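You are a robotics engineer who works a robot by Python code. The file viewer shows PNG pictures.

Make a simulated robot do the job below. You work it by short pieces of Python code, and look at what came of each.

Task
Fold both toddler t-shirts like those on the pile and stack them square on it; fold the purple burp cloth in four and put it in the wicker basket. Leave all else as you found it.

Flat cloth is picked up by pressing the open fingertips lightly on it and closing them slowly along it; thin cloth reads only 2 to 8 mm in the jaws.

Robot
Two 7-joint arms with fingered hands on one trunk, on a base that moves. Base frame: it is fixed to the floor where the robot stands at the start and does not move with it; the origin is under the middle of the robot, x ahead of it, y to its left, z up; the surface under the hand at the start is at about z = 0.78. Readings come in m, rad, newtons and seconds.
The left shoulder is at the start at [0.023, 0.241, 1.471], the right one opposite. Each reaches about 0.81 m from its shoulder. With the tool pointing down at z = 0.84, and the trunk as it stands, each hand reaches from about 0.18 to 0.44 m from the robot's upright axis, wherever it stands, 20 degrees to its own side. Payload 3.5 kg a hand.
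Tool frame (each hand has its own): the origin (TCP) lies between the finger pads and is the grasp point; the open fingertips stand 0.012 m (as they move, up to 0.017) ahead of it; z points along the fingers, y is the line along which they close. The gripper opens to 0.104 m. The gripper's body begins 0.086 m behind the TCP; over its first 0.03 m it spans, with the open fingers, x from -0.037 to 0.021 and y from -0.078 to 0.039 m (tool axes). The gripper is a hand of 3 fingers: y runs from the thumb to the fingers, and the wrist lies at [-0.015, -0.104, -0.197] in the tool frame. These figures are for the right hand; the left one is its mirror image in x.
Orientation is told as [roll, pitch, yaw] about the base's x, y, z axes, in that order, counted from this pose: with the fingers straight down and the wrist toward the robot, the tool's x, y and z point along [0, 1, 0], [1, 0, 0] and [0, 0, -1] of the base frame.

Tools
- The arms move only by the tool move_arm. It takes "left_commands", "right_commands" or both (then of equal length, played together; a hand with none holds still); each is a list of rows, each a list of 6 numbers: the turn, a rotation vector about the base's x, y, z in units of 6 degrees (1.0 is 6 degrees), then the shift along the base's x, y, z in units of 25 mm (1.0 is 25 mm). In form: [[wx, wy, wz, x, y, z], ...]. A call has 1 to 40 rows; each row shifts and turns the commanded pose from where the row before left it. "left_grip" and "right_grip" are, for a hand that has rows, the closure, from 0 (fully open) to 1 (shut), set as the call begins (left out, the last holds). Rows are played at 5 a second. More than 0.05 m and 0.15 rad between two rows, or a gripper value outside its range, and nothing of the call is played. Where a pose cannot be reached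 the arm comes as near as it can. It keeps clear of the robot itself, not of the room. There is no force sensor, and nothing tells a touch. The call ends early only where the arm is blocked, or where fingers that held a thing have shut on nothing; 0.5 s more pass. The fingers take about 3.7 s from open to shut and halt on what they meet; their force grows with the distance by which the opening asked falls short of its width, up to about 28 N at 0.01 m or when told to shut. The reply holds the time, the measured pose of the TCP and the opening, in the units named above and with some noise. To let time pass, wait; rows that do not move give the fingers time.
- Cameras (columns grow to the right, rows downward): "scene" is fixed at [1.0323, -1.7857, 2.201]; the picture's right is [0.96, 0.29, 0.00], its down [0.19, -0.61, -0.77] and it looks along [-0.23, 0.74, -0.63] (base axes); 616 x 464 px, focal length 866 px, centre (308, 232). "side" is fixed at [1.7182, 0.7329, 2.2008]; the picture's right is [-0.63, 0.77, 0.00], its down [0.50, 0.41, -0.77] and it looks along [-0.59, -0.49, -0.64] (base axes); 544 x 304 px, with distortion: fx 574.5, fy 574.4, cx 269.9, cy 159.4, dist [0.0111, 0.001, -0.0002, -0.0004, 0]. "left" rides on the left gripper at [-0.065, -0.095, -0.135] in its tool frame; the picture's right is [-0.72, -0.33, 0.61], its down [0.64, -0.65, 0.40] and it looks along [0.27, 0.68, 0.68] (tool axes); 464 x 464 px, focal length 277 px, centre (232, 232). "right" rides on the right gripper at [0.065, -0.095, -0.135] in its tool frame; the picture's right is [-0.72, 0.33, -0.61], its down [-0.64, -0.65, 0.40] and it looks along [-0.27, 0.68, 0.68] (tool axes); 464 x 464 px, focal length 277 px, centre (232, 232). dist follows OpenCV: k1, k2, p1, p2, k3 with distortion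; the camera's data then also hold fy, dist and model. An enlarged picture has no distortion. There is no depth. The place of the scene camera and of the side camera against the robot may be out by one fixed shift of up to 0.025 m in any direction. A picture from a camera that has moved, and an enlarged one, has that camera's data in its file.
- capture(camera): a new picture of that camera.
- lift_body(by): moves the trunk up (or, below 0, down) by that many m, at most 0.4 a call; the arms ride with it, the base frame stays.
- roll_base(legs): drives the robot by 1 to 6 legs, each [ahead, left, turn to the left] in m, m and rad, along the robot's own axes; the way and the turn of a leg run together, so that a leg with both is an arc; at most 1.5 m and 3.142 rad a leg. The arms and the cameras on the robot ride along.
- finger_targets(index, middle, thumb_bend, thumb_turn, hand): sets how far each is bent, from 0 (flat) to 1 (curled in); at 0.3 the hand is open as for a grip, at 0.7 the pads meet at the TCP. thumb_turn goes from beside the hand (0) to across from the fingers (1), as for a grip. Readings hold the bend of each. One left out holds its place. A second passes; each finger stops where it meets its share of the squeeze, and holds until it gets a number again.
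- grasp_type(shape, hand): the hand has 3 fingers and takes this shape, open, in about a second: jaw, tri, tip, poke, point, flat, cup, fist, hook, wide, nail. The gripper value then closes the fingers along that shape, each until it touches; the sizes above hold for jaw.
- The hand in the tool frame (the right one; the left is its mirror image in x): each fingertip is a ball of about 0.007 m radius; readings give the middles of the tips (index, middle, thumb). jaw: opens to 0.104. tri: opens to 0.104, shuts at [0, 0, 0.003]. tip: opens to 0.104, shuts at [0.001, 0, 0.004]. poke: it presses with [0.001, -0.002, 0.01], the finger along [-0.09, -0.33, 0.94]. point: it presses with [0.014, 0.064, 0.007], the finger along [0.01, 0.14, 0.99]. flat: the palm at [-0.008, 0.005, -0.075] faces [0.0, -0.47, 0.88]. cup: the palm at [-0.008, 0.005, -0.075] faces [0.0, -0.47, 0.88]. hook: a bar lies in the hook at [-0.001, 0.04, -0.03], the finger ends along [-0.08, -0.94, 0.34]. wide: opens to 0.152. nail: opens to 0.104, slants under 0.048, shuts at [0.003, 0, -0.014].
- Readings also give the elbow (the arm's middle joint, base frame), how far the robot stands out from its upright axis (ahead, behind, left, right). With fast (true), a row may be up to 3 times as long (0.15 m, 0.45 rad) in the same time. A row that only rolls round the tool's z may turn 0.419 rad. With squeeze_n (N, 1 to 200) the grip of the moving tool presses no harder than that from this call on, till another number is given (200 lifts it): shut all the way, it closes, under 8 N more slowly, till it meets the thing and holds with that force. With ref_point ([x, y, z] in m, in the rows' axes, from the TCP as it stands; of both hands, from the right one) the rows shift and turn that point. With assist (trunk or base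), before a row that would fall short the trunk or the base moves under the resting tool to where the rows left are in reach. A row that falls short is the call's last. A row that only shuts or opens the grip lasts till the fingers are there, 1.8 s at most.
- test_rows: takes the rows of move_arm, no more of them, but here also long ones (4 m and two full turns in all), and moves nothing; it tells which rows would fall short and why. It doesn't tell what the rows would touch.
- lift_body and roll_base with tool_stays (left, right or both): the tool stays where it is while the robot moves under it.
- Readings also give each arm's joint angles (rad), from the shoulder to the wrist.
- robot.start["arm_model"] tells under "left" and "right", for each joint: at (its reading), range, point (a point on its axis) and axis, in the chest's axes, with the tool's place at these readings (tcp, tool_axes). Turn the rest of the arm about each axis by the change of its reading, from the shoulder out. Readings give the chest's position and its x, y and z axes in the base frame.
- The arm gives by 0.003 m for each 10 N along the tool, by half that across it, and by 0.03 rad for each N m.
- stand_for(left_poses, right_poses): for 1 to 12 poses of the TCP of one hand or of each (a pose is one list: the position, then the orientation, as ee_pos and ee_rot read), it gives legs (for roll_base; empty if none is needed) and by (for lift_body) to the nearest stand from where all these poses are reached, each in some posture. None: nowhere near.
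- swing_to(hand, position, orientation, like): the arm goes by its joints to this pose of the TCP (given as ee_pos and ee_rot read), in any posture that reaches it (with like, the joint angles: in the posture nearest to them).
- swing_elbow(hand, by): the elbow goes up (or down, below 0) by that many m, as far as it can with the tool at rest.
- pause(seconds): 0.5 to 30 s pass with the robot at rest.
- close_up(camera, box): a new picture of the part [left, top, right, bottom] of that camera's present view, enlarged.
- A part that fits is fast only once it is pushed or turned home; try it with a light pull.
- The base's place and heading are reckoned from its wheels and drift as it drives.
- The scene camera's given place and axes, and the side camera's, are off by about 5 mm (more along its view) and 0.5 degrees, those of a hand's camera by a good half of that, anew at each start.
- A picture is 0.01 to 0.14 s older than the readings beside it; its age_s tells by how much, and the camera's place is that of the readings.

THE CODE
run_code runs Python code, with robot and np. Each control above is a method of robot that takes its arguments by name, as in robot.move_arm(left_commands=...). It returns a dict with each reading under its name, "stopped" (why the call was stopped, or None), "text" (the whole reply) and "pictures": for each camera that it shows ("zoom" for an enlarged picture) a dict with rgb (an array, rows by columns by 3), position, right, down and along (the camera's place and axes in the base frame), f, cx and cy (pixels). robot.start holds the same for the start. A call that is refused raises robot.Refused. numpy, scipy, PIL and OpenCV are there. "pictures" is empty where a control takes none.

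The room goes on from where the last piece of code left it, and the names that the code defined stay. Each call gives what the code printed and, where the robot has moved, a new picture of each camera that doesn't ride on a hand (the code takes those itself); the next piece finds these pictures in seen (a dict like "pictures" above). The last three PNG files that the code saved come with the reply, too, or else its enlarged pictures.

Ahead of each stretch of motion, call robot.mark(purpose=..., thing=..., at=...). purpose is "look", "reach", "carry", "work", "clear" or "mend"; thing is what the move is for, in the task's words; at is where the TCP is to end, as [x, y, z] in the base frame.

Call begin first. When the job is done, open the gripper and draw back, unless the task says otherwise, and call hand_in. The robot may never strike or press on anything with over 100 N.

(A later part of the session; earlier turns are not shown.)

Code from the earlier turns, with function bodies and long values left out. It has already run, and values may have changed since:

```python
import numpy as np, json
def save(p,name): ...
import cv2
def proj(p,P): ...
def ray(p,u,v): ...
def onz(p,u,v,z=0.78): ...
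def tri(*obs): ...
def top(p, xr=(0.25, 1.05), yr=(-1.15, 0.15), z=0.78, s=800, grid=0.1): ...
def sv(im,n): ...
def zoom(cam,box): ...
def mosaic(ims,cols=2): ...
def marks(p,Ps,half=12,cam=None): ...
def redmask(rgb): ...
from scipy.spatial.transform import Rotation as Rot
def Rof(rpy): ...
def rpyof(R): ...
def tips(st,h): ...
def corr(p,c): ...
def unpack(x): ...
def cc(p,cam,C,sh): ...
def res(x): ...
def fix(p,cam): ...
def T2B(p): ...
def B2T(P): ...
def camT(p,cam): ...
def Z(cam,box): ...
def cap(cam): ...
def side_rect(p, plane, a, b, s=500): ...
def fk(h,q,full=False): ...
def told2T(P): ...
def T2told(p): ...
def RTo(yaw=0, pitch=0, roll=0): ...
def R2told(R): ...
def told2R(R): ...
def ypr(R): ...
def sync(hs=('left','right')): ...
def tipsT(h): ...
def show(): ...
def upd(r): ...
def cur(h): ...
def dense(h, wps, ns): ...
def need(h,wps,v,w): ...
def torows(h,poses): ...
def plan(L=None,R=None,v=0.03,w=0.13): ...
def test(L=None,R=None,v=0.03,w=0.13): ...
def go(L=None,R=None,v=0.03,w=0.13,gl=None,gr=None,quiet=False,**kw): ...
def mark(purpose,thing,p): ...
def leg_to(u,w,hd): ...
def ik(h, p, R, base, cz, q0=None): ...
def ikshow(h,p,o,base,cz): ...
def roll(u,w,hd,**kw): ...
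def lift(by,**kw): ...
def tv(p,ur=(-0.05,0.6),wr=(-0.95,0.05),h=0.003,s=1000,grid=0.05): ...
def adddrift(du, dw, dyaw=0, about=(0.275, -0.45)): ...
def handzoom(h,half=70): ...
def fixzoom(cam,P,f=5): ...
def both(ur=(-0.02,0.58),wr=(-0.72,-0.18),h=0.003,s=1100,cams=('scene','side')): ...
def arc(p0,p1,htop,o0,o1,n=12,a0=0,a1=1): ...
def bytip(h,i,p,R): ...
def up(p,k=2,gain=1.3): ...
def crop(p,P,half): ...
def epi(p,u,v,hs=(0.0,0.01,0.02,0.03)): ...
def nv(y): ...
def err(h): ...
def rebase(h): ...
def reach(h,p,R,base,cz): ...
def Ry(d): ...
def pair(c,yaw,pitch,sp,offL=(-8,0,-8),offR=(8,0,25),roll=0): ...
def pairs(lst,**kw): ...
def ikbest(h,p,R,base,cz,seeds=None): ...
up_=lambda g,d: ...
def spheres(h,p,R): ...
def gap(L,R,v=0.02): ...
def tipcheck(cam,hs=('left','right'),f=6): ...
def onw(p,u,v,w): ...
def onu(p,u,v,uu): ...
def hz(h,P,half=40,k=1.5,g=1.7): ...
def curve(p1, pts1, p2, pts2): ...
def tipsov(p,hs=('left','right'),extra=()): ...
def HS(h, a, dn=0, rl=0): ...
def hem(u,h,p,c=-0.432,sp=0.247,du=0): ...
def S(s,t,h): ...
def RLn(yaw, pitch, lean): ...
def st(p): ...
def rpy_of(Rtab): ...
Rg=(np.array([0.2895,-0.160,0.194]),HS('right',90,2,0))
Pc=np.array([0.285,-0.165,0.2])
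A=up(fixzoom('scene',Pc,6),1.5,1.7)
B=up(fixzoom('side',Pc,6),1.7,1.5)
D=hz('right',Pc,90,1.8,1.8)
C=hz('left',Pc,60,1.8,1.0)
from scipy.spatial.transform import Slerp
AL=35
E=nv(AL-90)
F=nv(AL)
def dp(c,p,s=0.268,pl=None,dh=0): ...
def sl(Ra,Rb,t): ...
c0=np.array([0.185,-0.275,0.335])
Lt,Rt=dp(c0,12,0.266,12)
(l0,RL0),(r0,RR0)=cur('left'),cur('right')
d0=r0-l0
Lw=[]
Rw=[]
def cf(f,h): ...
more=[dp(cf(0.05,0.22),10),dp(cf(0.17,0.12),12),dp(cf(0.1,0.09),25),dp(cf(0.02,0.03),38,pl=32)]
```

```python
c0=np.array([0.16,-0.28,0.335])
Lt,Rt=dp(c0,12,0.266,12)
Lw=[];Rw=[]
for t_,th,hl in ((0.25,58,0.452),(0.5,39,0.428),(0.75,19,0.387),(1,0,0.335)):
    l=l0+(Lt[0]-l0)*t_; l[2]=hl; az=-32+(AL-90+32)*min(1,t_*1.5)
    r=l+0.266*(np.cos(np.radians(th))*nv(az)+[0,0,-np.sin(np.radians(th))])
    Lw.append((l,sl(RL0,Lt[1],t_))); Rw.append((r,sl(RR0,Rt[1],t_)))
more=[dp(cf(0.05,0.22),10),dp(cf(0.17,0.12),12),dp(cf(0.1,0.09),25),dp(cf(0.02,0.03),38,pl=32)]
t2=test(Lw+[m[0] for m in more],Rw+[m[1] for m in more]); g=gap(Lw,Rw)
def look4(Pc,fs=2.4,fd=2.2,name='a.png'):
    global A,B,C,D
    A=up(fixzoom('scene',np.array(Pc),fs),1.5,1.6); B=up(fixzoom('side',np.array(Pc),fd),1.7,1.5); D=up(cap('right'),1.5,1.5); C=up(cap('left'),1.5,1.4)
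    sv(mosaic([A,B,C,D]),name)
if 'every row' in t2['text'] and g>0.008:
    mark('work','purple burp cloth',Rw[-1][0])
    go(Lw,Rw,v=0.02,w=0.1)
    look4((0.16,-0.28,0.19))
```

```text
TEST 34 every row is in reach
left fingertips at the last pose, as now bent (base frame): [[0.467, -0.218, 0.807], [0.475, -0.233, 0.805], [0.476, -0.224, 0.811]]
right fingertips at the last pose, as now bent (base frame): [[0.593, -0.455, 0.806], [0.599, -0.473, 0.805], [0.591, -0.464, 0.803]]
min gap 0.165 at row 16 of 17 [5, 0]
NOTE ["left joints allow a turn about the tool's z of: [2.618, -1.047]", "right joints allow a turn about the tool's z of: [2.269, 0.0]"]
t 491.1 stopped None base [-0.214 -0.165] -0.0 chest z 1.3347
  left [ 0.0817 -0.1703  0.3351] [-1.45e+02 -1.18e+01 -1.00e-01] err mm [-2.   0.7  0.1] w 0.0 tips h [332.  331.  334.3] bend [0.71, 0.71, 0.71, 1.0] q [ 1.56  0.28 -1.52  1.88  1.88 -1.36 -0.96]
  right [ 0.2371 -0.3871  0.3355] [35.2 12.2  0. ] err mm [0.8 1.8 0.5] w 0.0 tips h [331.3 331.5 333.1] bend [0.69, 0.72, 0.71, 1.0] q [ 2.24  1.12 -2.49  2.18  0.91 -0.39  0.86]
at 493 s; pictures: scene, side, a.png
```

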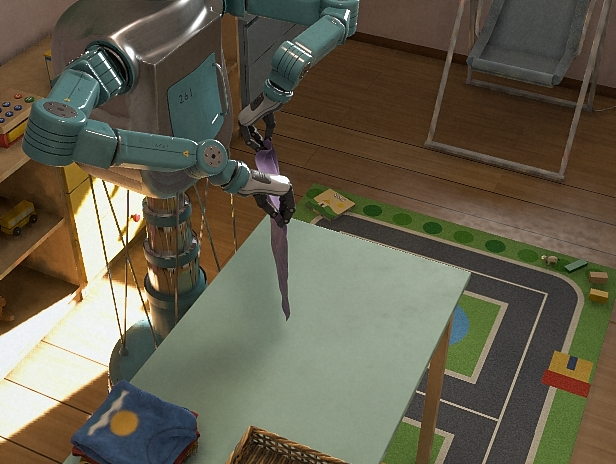

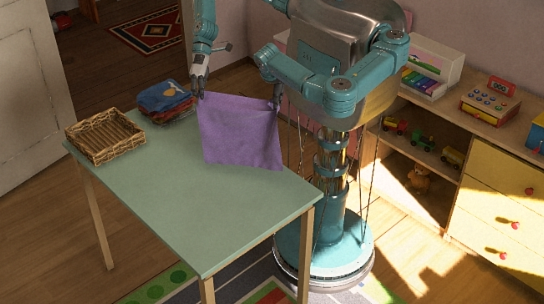

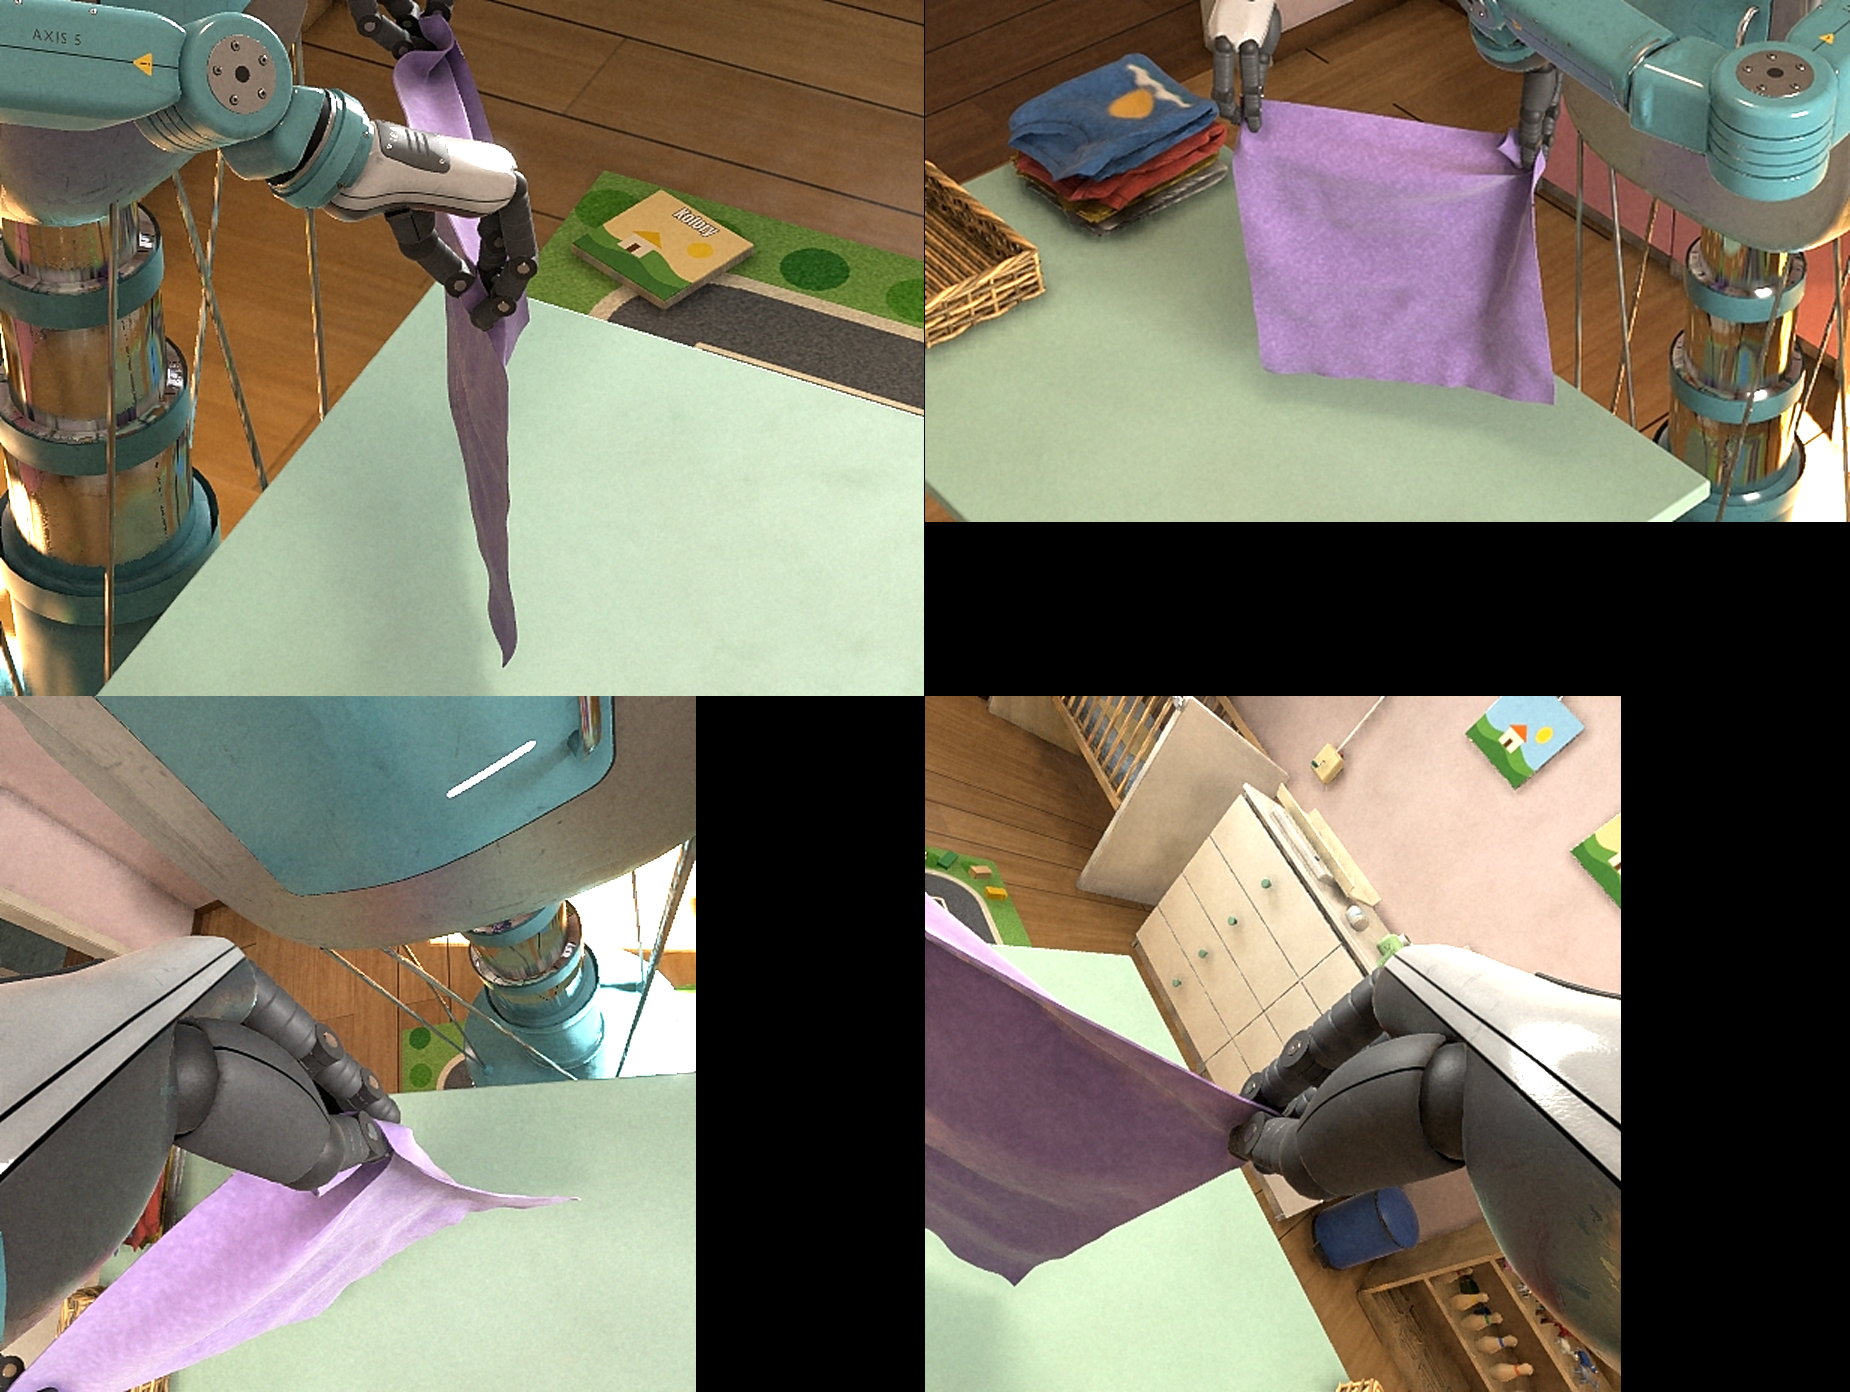

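```python
print('BR',tri((A,503,666),(B,1264-925,371)),tri((D,1016-925,1286-696),(B,1264-925,371)))
print('BL',tri((C,580,1198-696),(B,1553-925,404)))
pl=cur('left')[0]; pr=cur('right')[0]
a1=up(fixzoom('side',pl,6),1.7,1.5); a2=up(fixzoom('side',pr,6),1.7,1.5); a3=up(fixzoom('scene',pl,6),1.4,1.7); a4=hz('left',pl,90,1.6,1.3)
sv(mosaic([a1,a2,a3,a4]),'a.png')
```

```text
BR (array([ 0.23795636, -0.38413163,  0.03922356]), [np.float64(0.002349249494806001), np.float64(0.002349249494806042)]) (array([ 0.24115887, -0.38445412,  0.03895561]), [np.float64(0.0010301278252127176), np.float64(0.0010301278252124386)])
BL (array([ 0.11063019, -0.11008015,  0.09497008]), [np.float64(0.003450859408161335), np.float64(0.0034508594081613195)])
at 494 s; pictures: a.png
```

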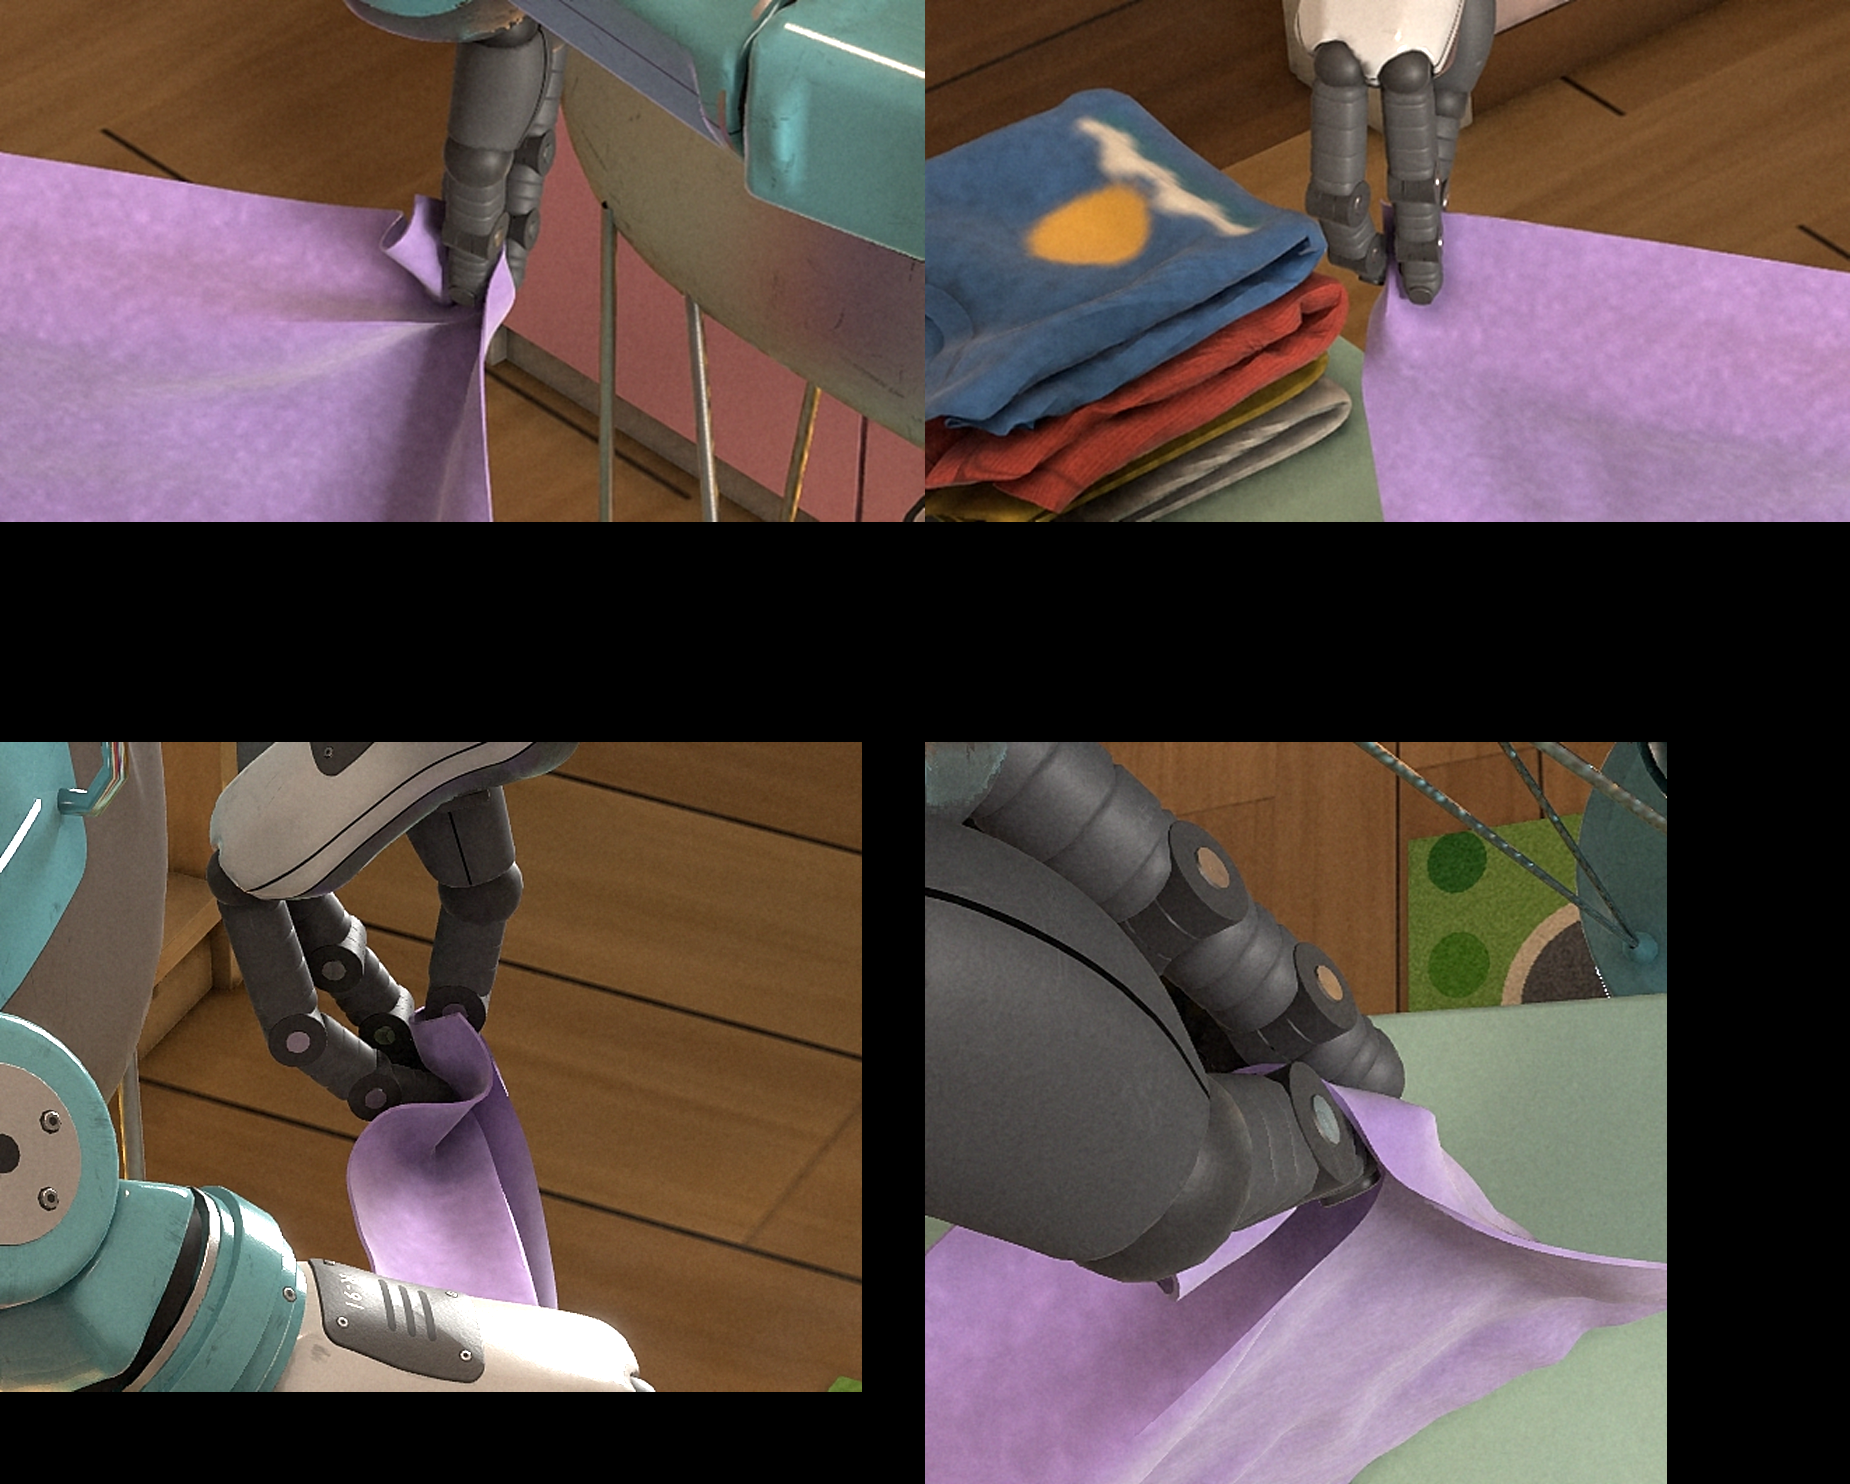

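```python
print(epi(B,1553-925,404,(0.03,0.04,0.05,0.06,0.07)))
Pq=onz(B,1553-925,404,0.05)
c1=hz('left',Pq,60,1.8,1.3); d1=hz('right',Pq,60,1.8,1.5); a1=up(fixzoom('scene',Pq,6),1.4,1.7); b1=up(fixzoom('side',Pq,6),1.7,1.5)
ims=[]
for p in (c1,d1,a1,b1):
    im=p['rgb'].copy()
    for hh in (0.03,0.04,0.05,0.06,0.07,0.08):
        u,v=proj(p,onz(B,1553-925,404,hh)); cv2.circle(im,(int(u),int(v)),3,(255,0,0),1); cv2.putText(im,str(int(hh*100)),(int(u)+4,int(v)),0,0.5,(255,0,0),1)
    ims.append(im)
sv(mosaic(ims),'a.png')
```

```text
[[ 0.0565 -0.1601  0.03  ]
 [ 0.0645 -0.1519  0.04  ]
 [ 0.0725 -0.1438  0.05  ]
 [ 0.0805 -0.1357  0.06  ]
 [ 0.0886 -0.1275  0.07  ]]
at 494 s; pictures: a.png
```

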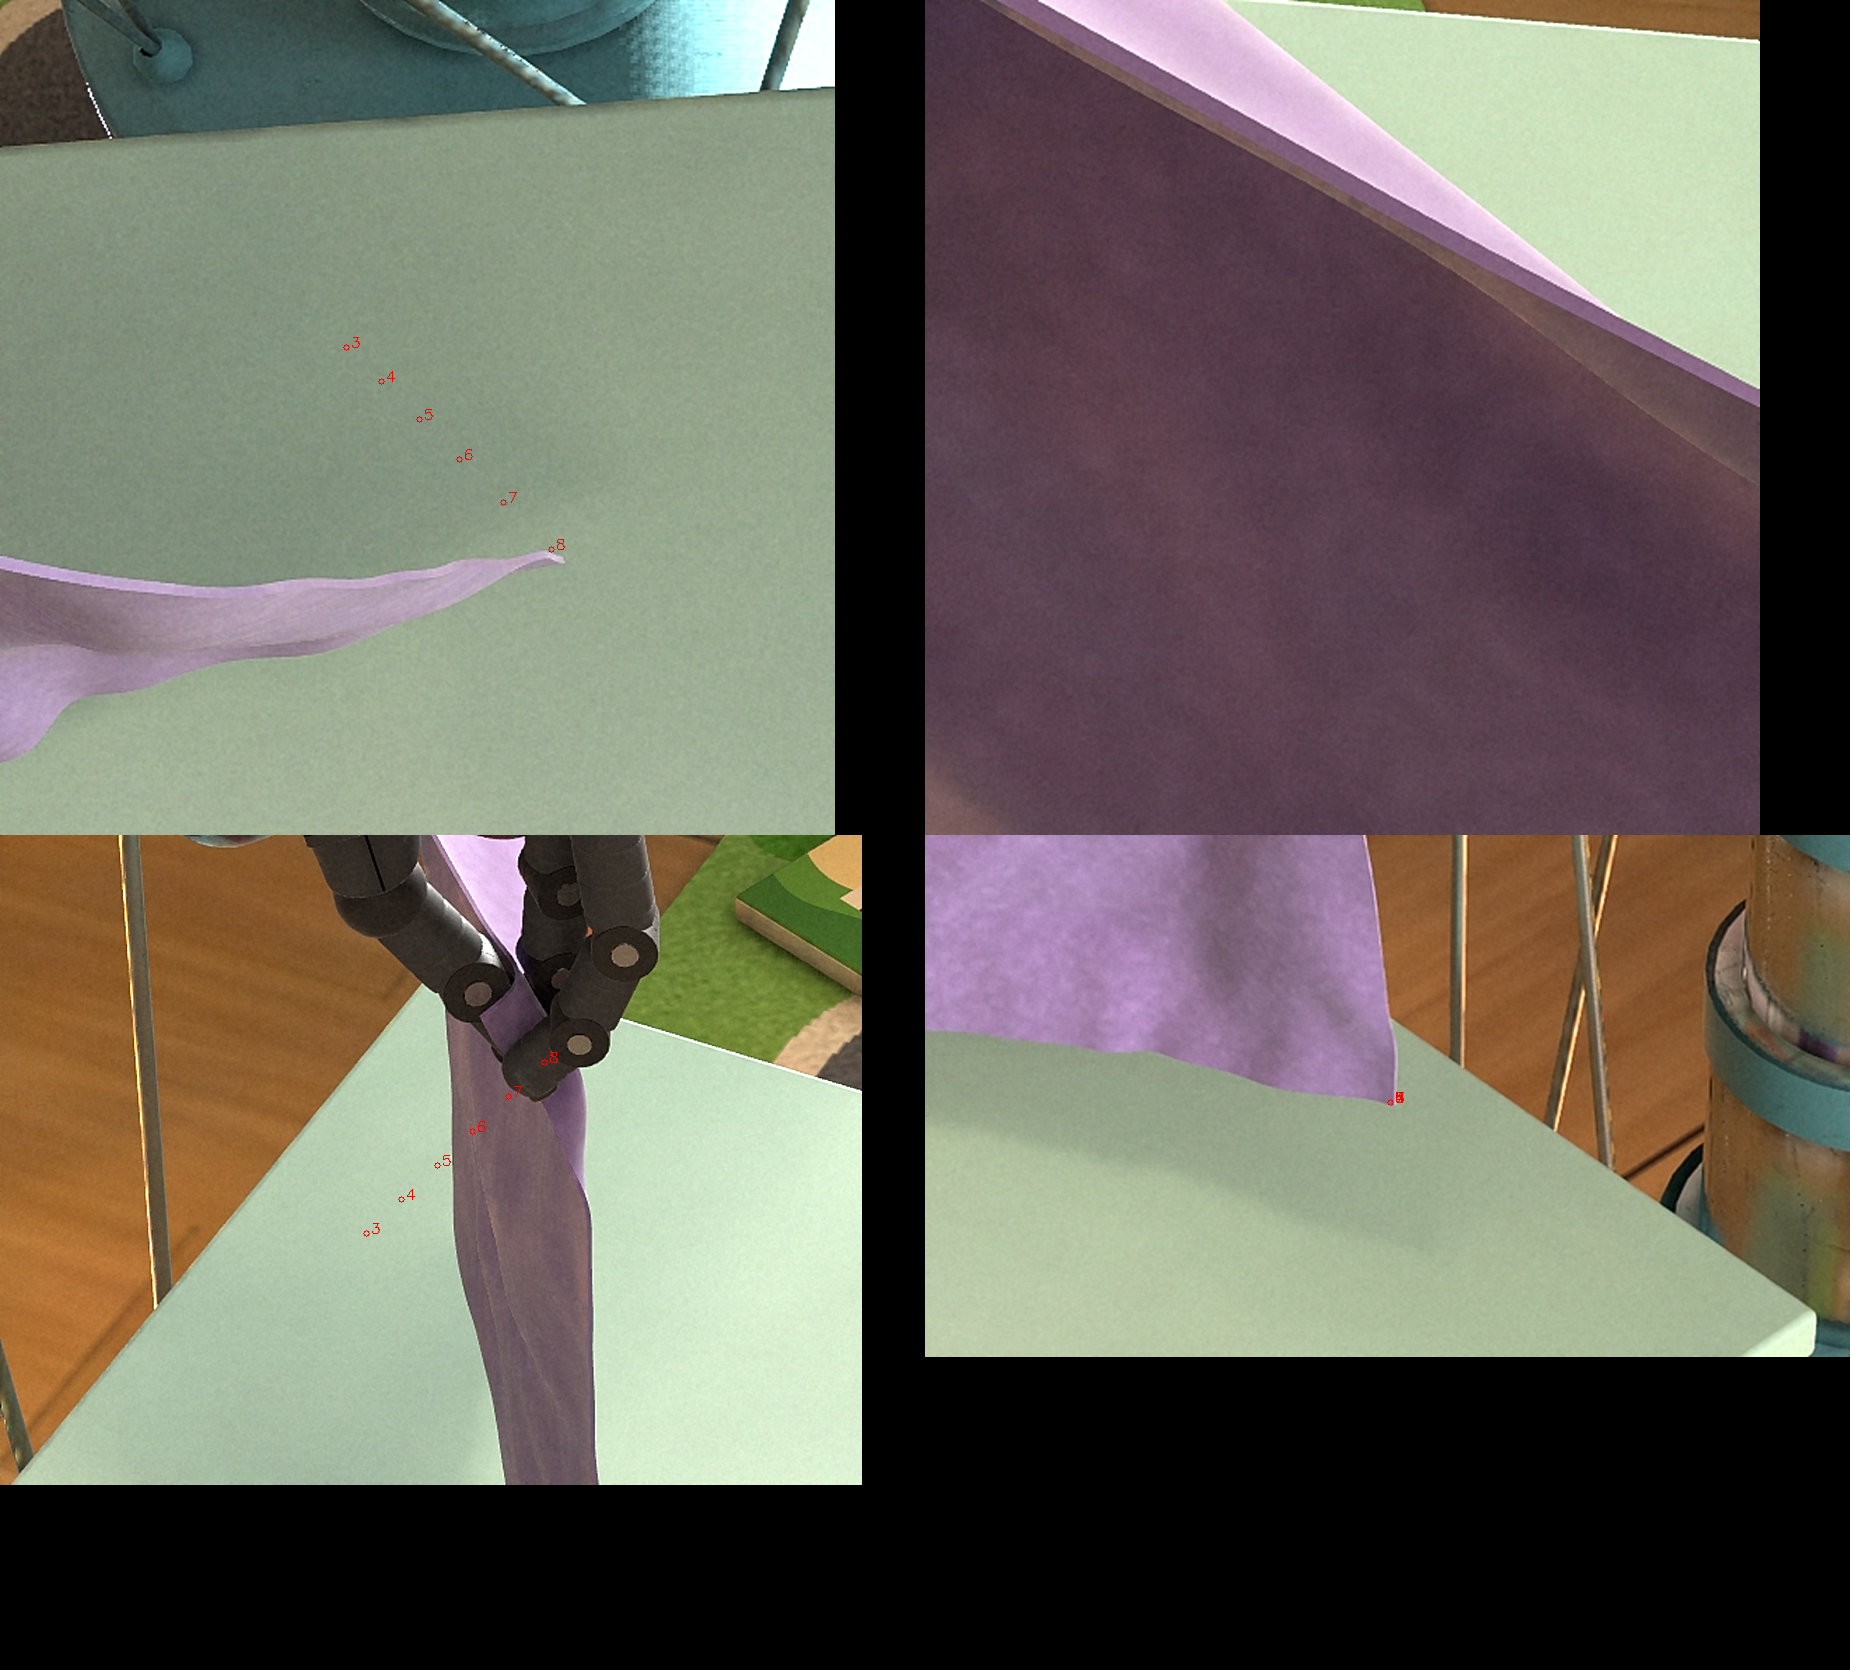

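```python
def dq(c,p,s=0.268,pl=None,dh=0,ln=28,df=0):
    # dh: left higher by; df: left farther along F by; s: distance of the TCPs in space; ln: left fingertips lean toward the right hand
    c=np.array(c,float); pl=p if pl is None else pl; se=np.sqrt(s*s-dh*dh-df*df); d=-E*se+F*df+np.array([0,0,dh])
    Rl=Rot.from_rotvec(E*np.radians(pl)*(-1)).as_matrix()
    R_l=Rot.from_rotvec(-F*np.radians(ln)).as_matrix()@RTo(AL-180,0,0)
    Rp=RTo(AL,pl,0)@RTo(AL,0,0).T
    return (c+d/2,Rp@R_l),(c-d/2,RTo(AL,p,0))
m=dq(cf(-0.005,0.292),12,0.268,dh=-0.034)
print(m[0][1][:,2],m[0][1][:,2]@E,m[0][1][:,2]@F)
more=[dq(cf(0.04,0.2),10,dh=-0.034),dq(cf(0.17,0.11),12,dh=-0.034),dq(cf(0.1,0.085),25,dh=-0.015,df=0.03),dq(cf(0.03,0.03),38,pl=32,df=0.03)]
t2=test([m[0]]+[x[0] for x in more],[m[1]]+[x[1] for x in more]); g=gap([m[0]],[m[1]])
if 'every row' in t2['text'] and g>0.008:
    mark('work','purple burp cloth',m[1][0])
    go([m[0]],[m[1]],v=0.015,w=0.09)
    look4((0.16,-0.28,0.17),2.4,2.4)
```

```text
[ 0.41965377 -0.27927422 -0.86365307] 0.46947156278589086 0.1835751269347701
TEST 22 every row is in reach
left fingertips at the last pose, as now bent (base frame): [[0.492, -0.209, 0.805], [0.496, -0.224, 0.811], [0.498, -0.214, 0.812]]
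right fingertips at the last pose, as now bent (base frame): [[0.591, -0.454, 0.808], [0.593, -0.474, 0.805], [0.587, -0.464, 0.806]]
min gap 0.175 at row 0 of 4 [5, 0]
NOTE ["left joints allow a turn about the tool's z of: [1.92, -1.222]", "right joints allow a turn about the tool's z of: [2.269, -0.175]"]
t 495.8 stopped None base [-0.214 -0.165] -0.0 chest z 1.3343
  left [ 0.0776 -0.1733  0.2748] [-145.   -12.    27.7] err mm [-2.1  0.7 -0.2] w 0.0 tips h [268.4 276.4 275.4] bend [0.71, 0.72, 0.71, 1.0] q [ 1.36  0.55 -1.61  2.22  1.4  -0.96 -1.1 ]
  right [ 0.2339 -0.3902  0.3091] [35.2 12.1  0. ] err mm [1.8 1.6 0.1] w 0.0 tips h [304.9 305.1 306.7] bend [0.68, 0.72, 0.71, 1.0] q [ 1.99  1.2  -2.28  2.17  0.86 -0.44  0.8 ]
at 498 s; pictures: scene, side, a.png
```

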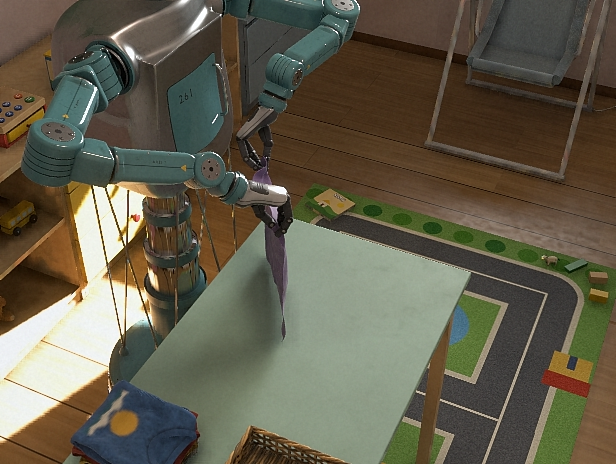

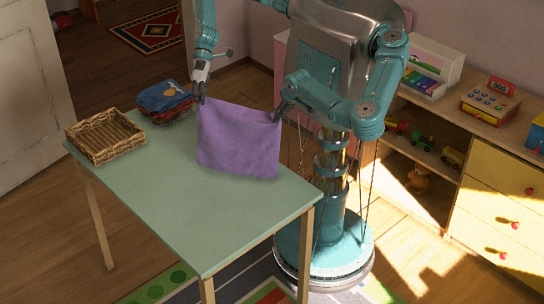

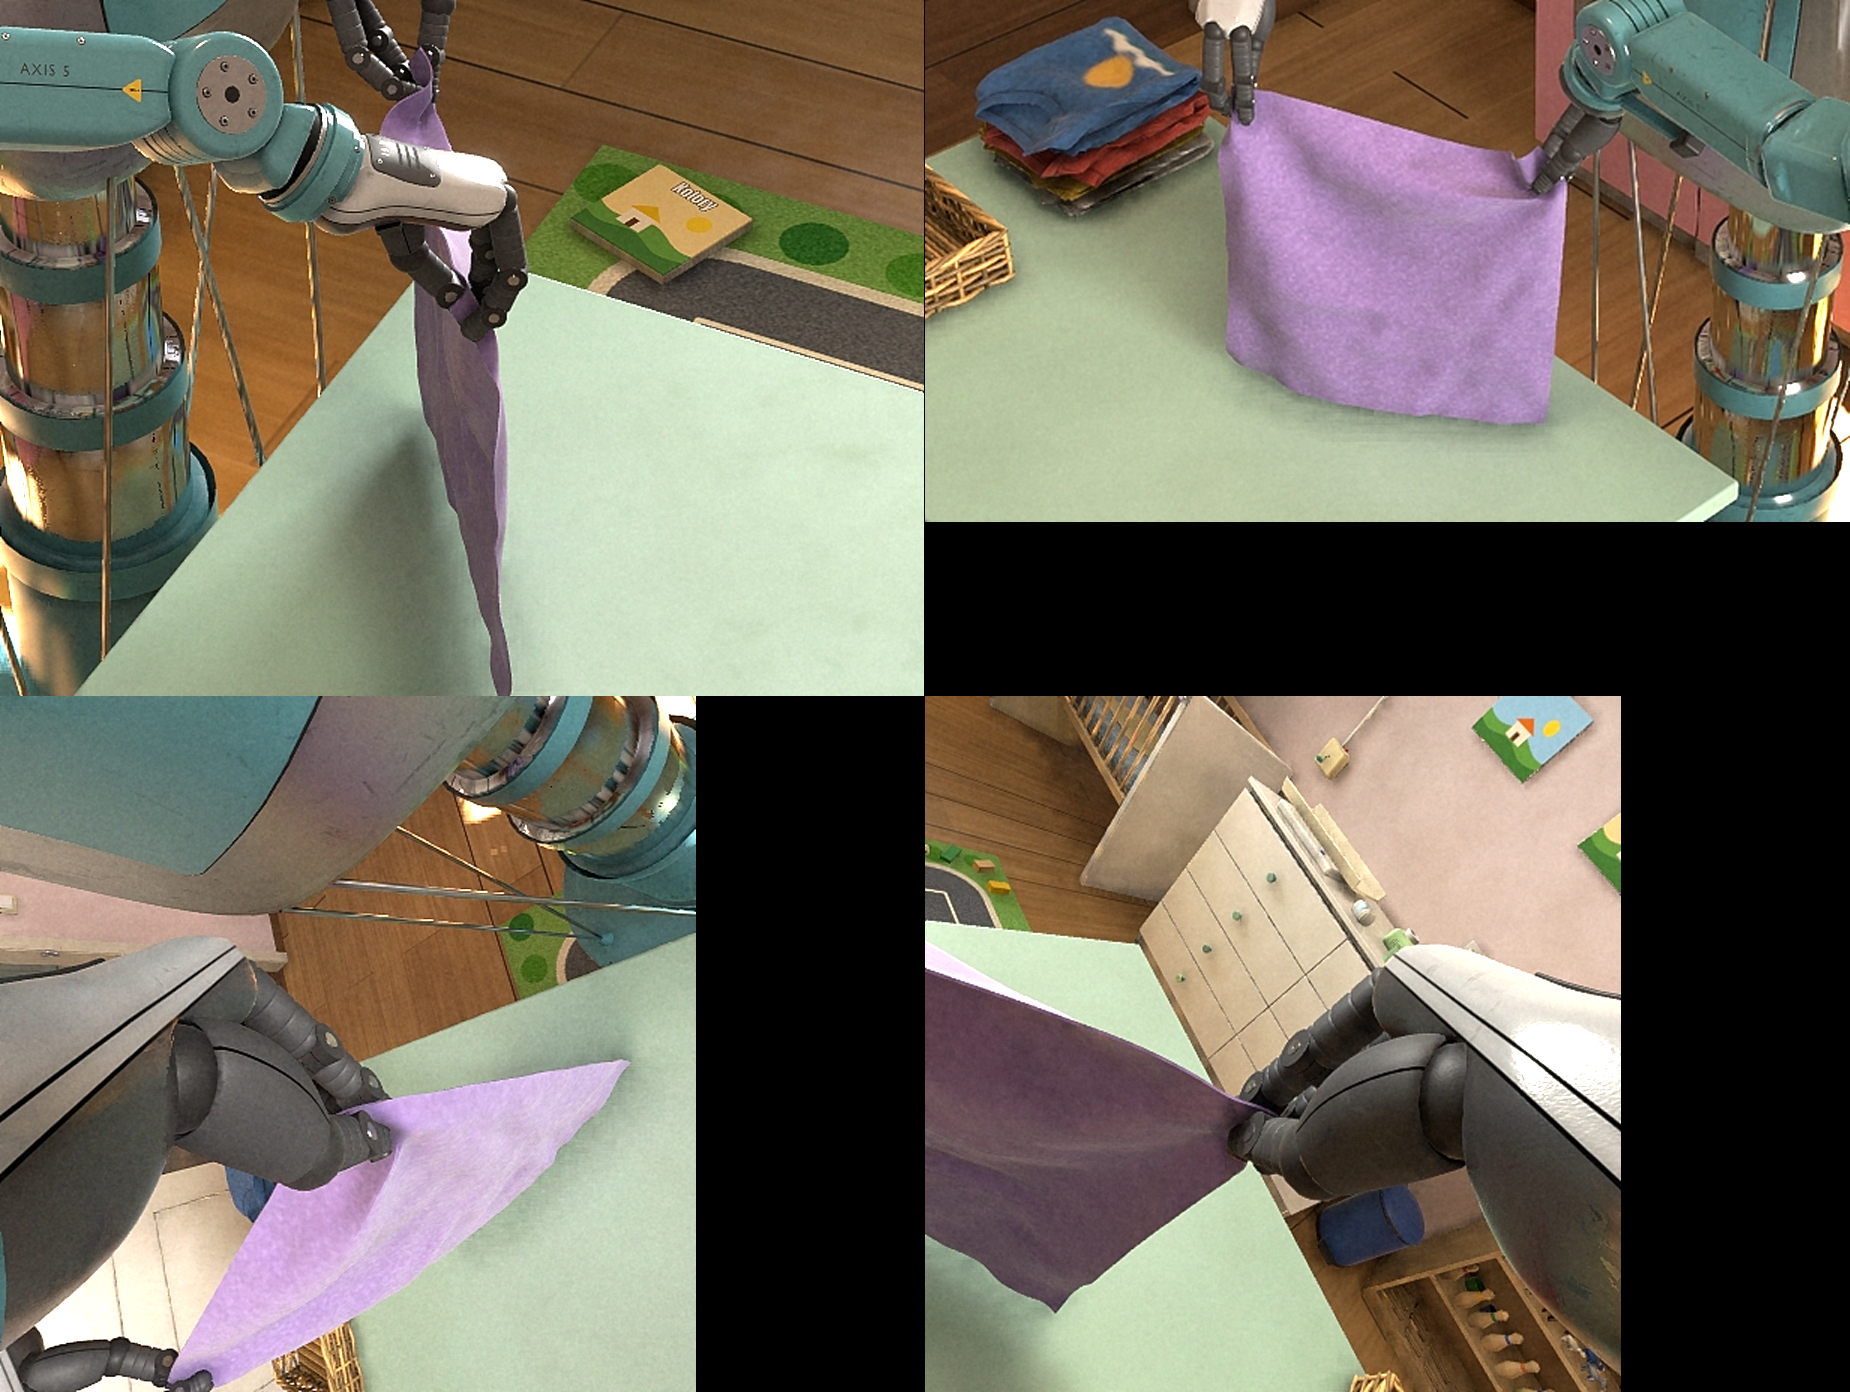

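```python
def ef(P): P=np.array(P); return np.round([(P-c0)@E,(P-c0)@F,P[2]],4)
BR=tri((D,1057-925,1312-696),(B,1227-925,351)); BL=tri((C,630,1062-696),(B,1547-925,423)); print(BR,BL); print(ef(BR[0]),ef(BL[0]),np.linalg.norm(BR[0]-BL[0]))
print(ef(cur('left')[0]),ef(cur('right')[0]))
pl=cur('left')[0]; pr=cur('right')[0]
a1=up(fixzoom('side',pl,6),1.7,1.5); a2=up(fixzoom('side',pr,6),1.7,1.5); a3=up(fixzoom('scene',pl,6),1.4,1.7); a4=up(fixzoom('scene',np.array([0.2,-0.33,0.03]),5),1.4,1.7)
sv(mosaic([a1,a2,a3,a4]),'a.png')
```

```text
(array([ 0.24782865, -0.41814679,  0.03619301]), [np.float64(0.003023134805502786), np.float64(0.0030231348055029307)]) (array([ 0.080131  , -0.16446569,  0.01263797]), [np.float64(0.0023025236576193833), np.float64(0.002302523657619427)])
[ 0.1635 -0.0073  0.0362] [-0.1405  0.0008  0.0126] 0.3050105575279145
[-0.1329 -0.005   0.275 ] [ 0.1329 -0.005   0.309 ]
at 500 s; pictures: a.png
```

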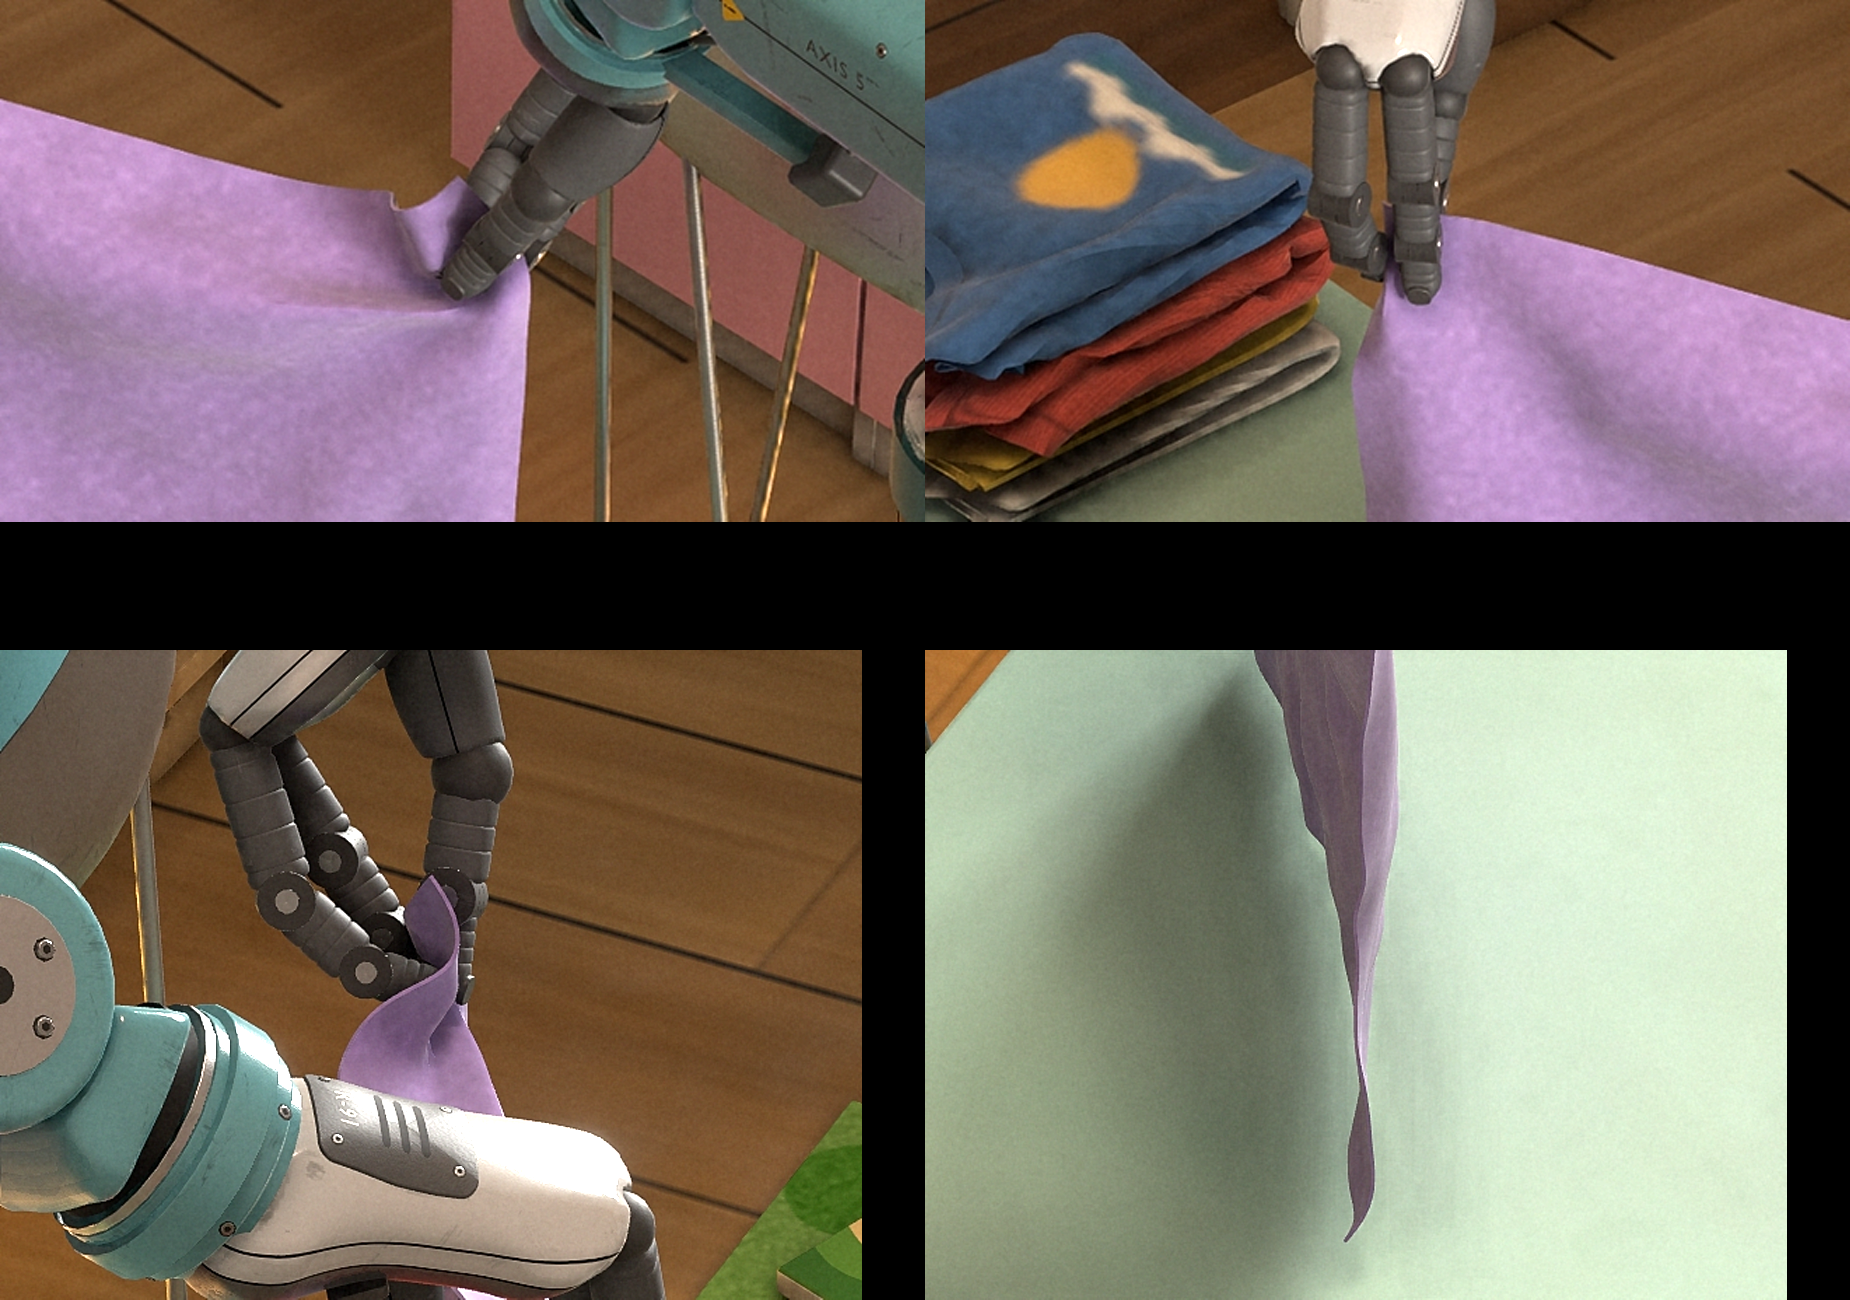

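```python
path=[dq(cf(0.018,0.268),10,0.27,dh=-0.022),dq(cf(0.06,0.238),8,0.27,dh=-0.018),dq(cf(0.12,0.178),6,0.27,dh=-0.018),dq(cf(0.19,0.10),10,0.27,dh=-0.018)]
more=[dq(cf(0.13,0.095),20,dh=-0.012,df=0.01),dq(cf(0.08,0.07),30,dh=-0.005,df=0.015),dq(cf(0.03,0.03),38,pl=32,df=0.015)]
Lw=[x[0] for x in path]; Rw=[x[1] for x in path]
t2=test(Lw+[x[0] for x in more],Rw+[x[1] for x in more]); g=gap(Lw,Rw)
if 'every row' in t2['text'] and g>0.008:
    mark('work','purple burp cloth',Rw[-1][0])
    go(Lw,Rw,v=0.014,w=0.09)
    look4((0.22,-0.24,0.04),2.8,2.6)
```

```text
TEST 19 every row is in reach
left fingertips at the last pose, as now bent (base frame): [[0.485, -0.211, 0.804], [0.489, -0.227, 0.811], [0.491, -0.217, 0.812]]
right fingertips at the last pose, as now bent (base frame): [[0.599, -0.452, 0.808], [0.601, -0.471, 0.805], [0.595, -0.461, 0.806]]
min gap 0.209 at row 15 of 16 [5, 0]
NOTE ["left joints allow a turn about the tool's z of: [2.967, -4.189]", "right joints allow a turn about the tool's z of: [0.0, -0.175]"]
t 505.3 stopped None base [-0.214 -0.165] -0.0 chest z 1.3347
  left [ 0.2368 -0.0604  0.0905] [-145.   -10.2   28.2] err mm [-1.5  0.3 -0.5] w 0.0 tips h [84.  92.2 90.9] bend [0.71, 0.72, 0.71, 1.0] q [ 1.03  0.54 -1.53  1.25  1.86 -0.96 -2.3 ]
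  right [ 0.3938 -0.2793  0.1085] [35.2 10.   0. ] err mm [ 0.9  2.1 -0.5] w 0.0 tips h [104.2 104.6 106.1] bend [0.68, 0.73, 0.71, 1.0] q [ 1.37  0.3  -2.23  0.96  0.98 -0.02  0.86]
at 505 s; pictures: scene, side, a.png
```

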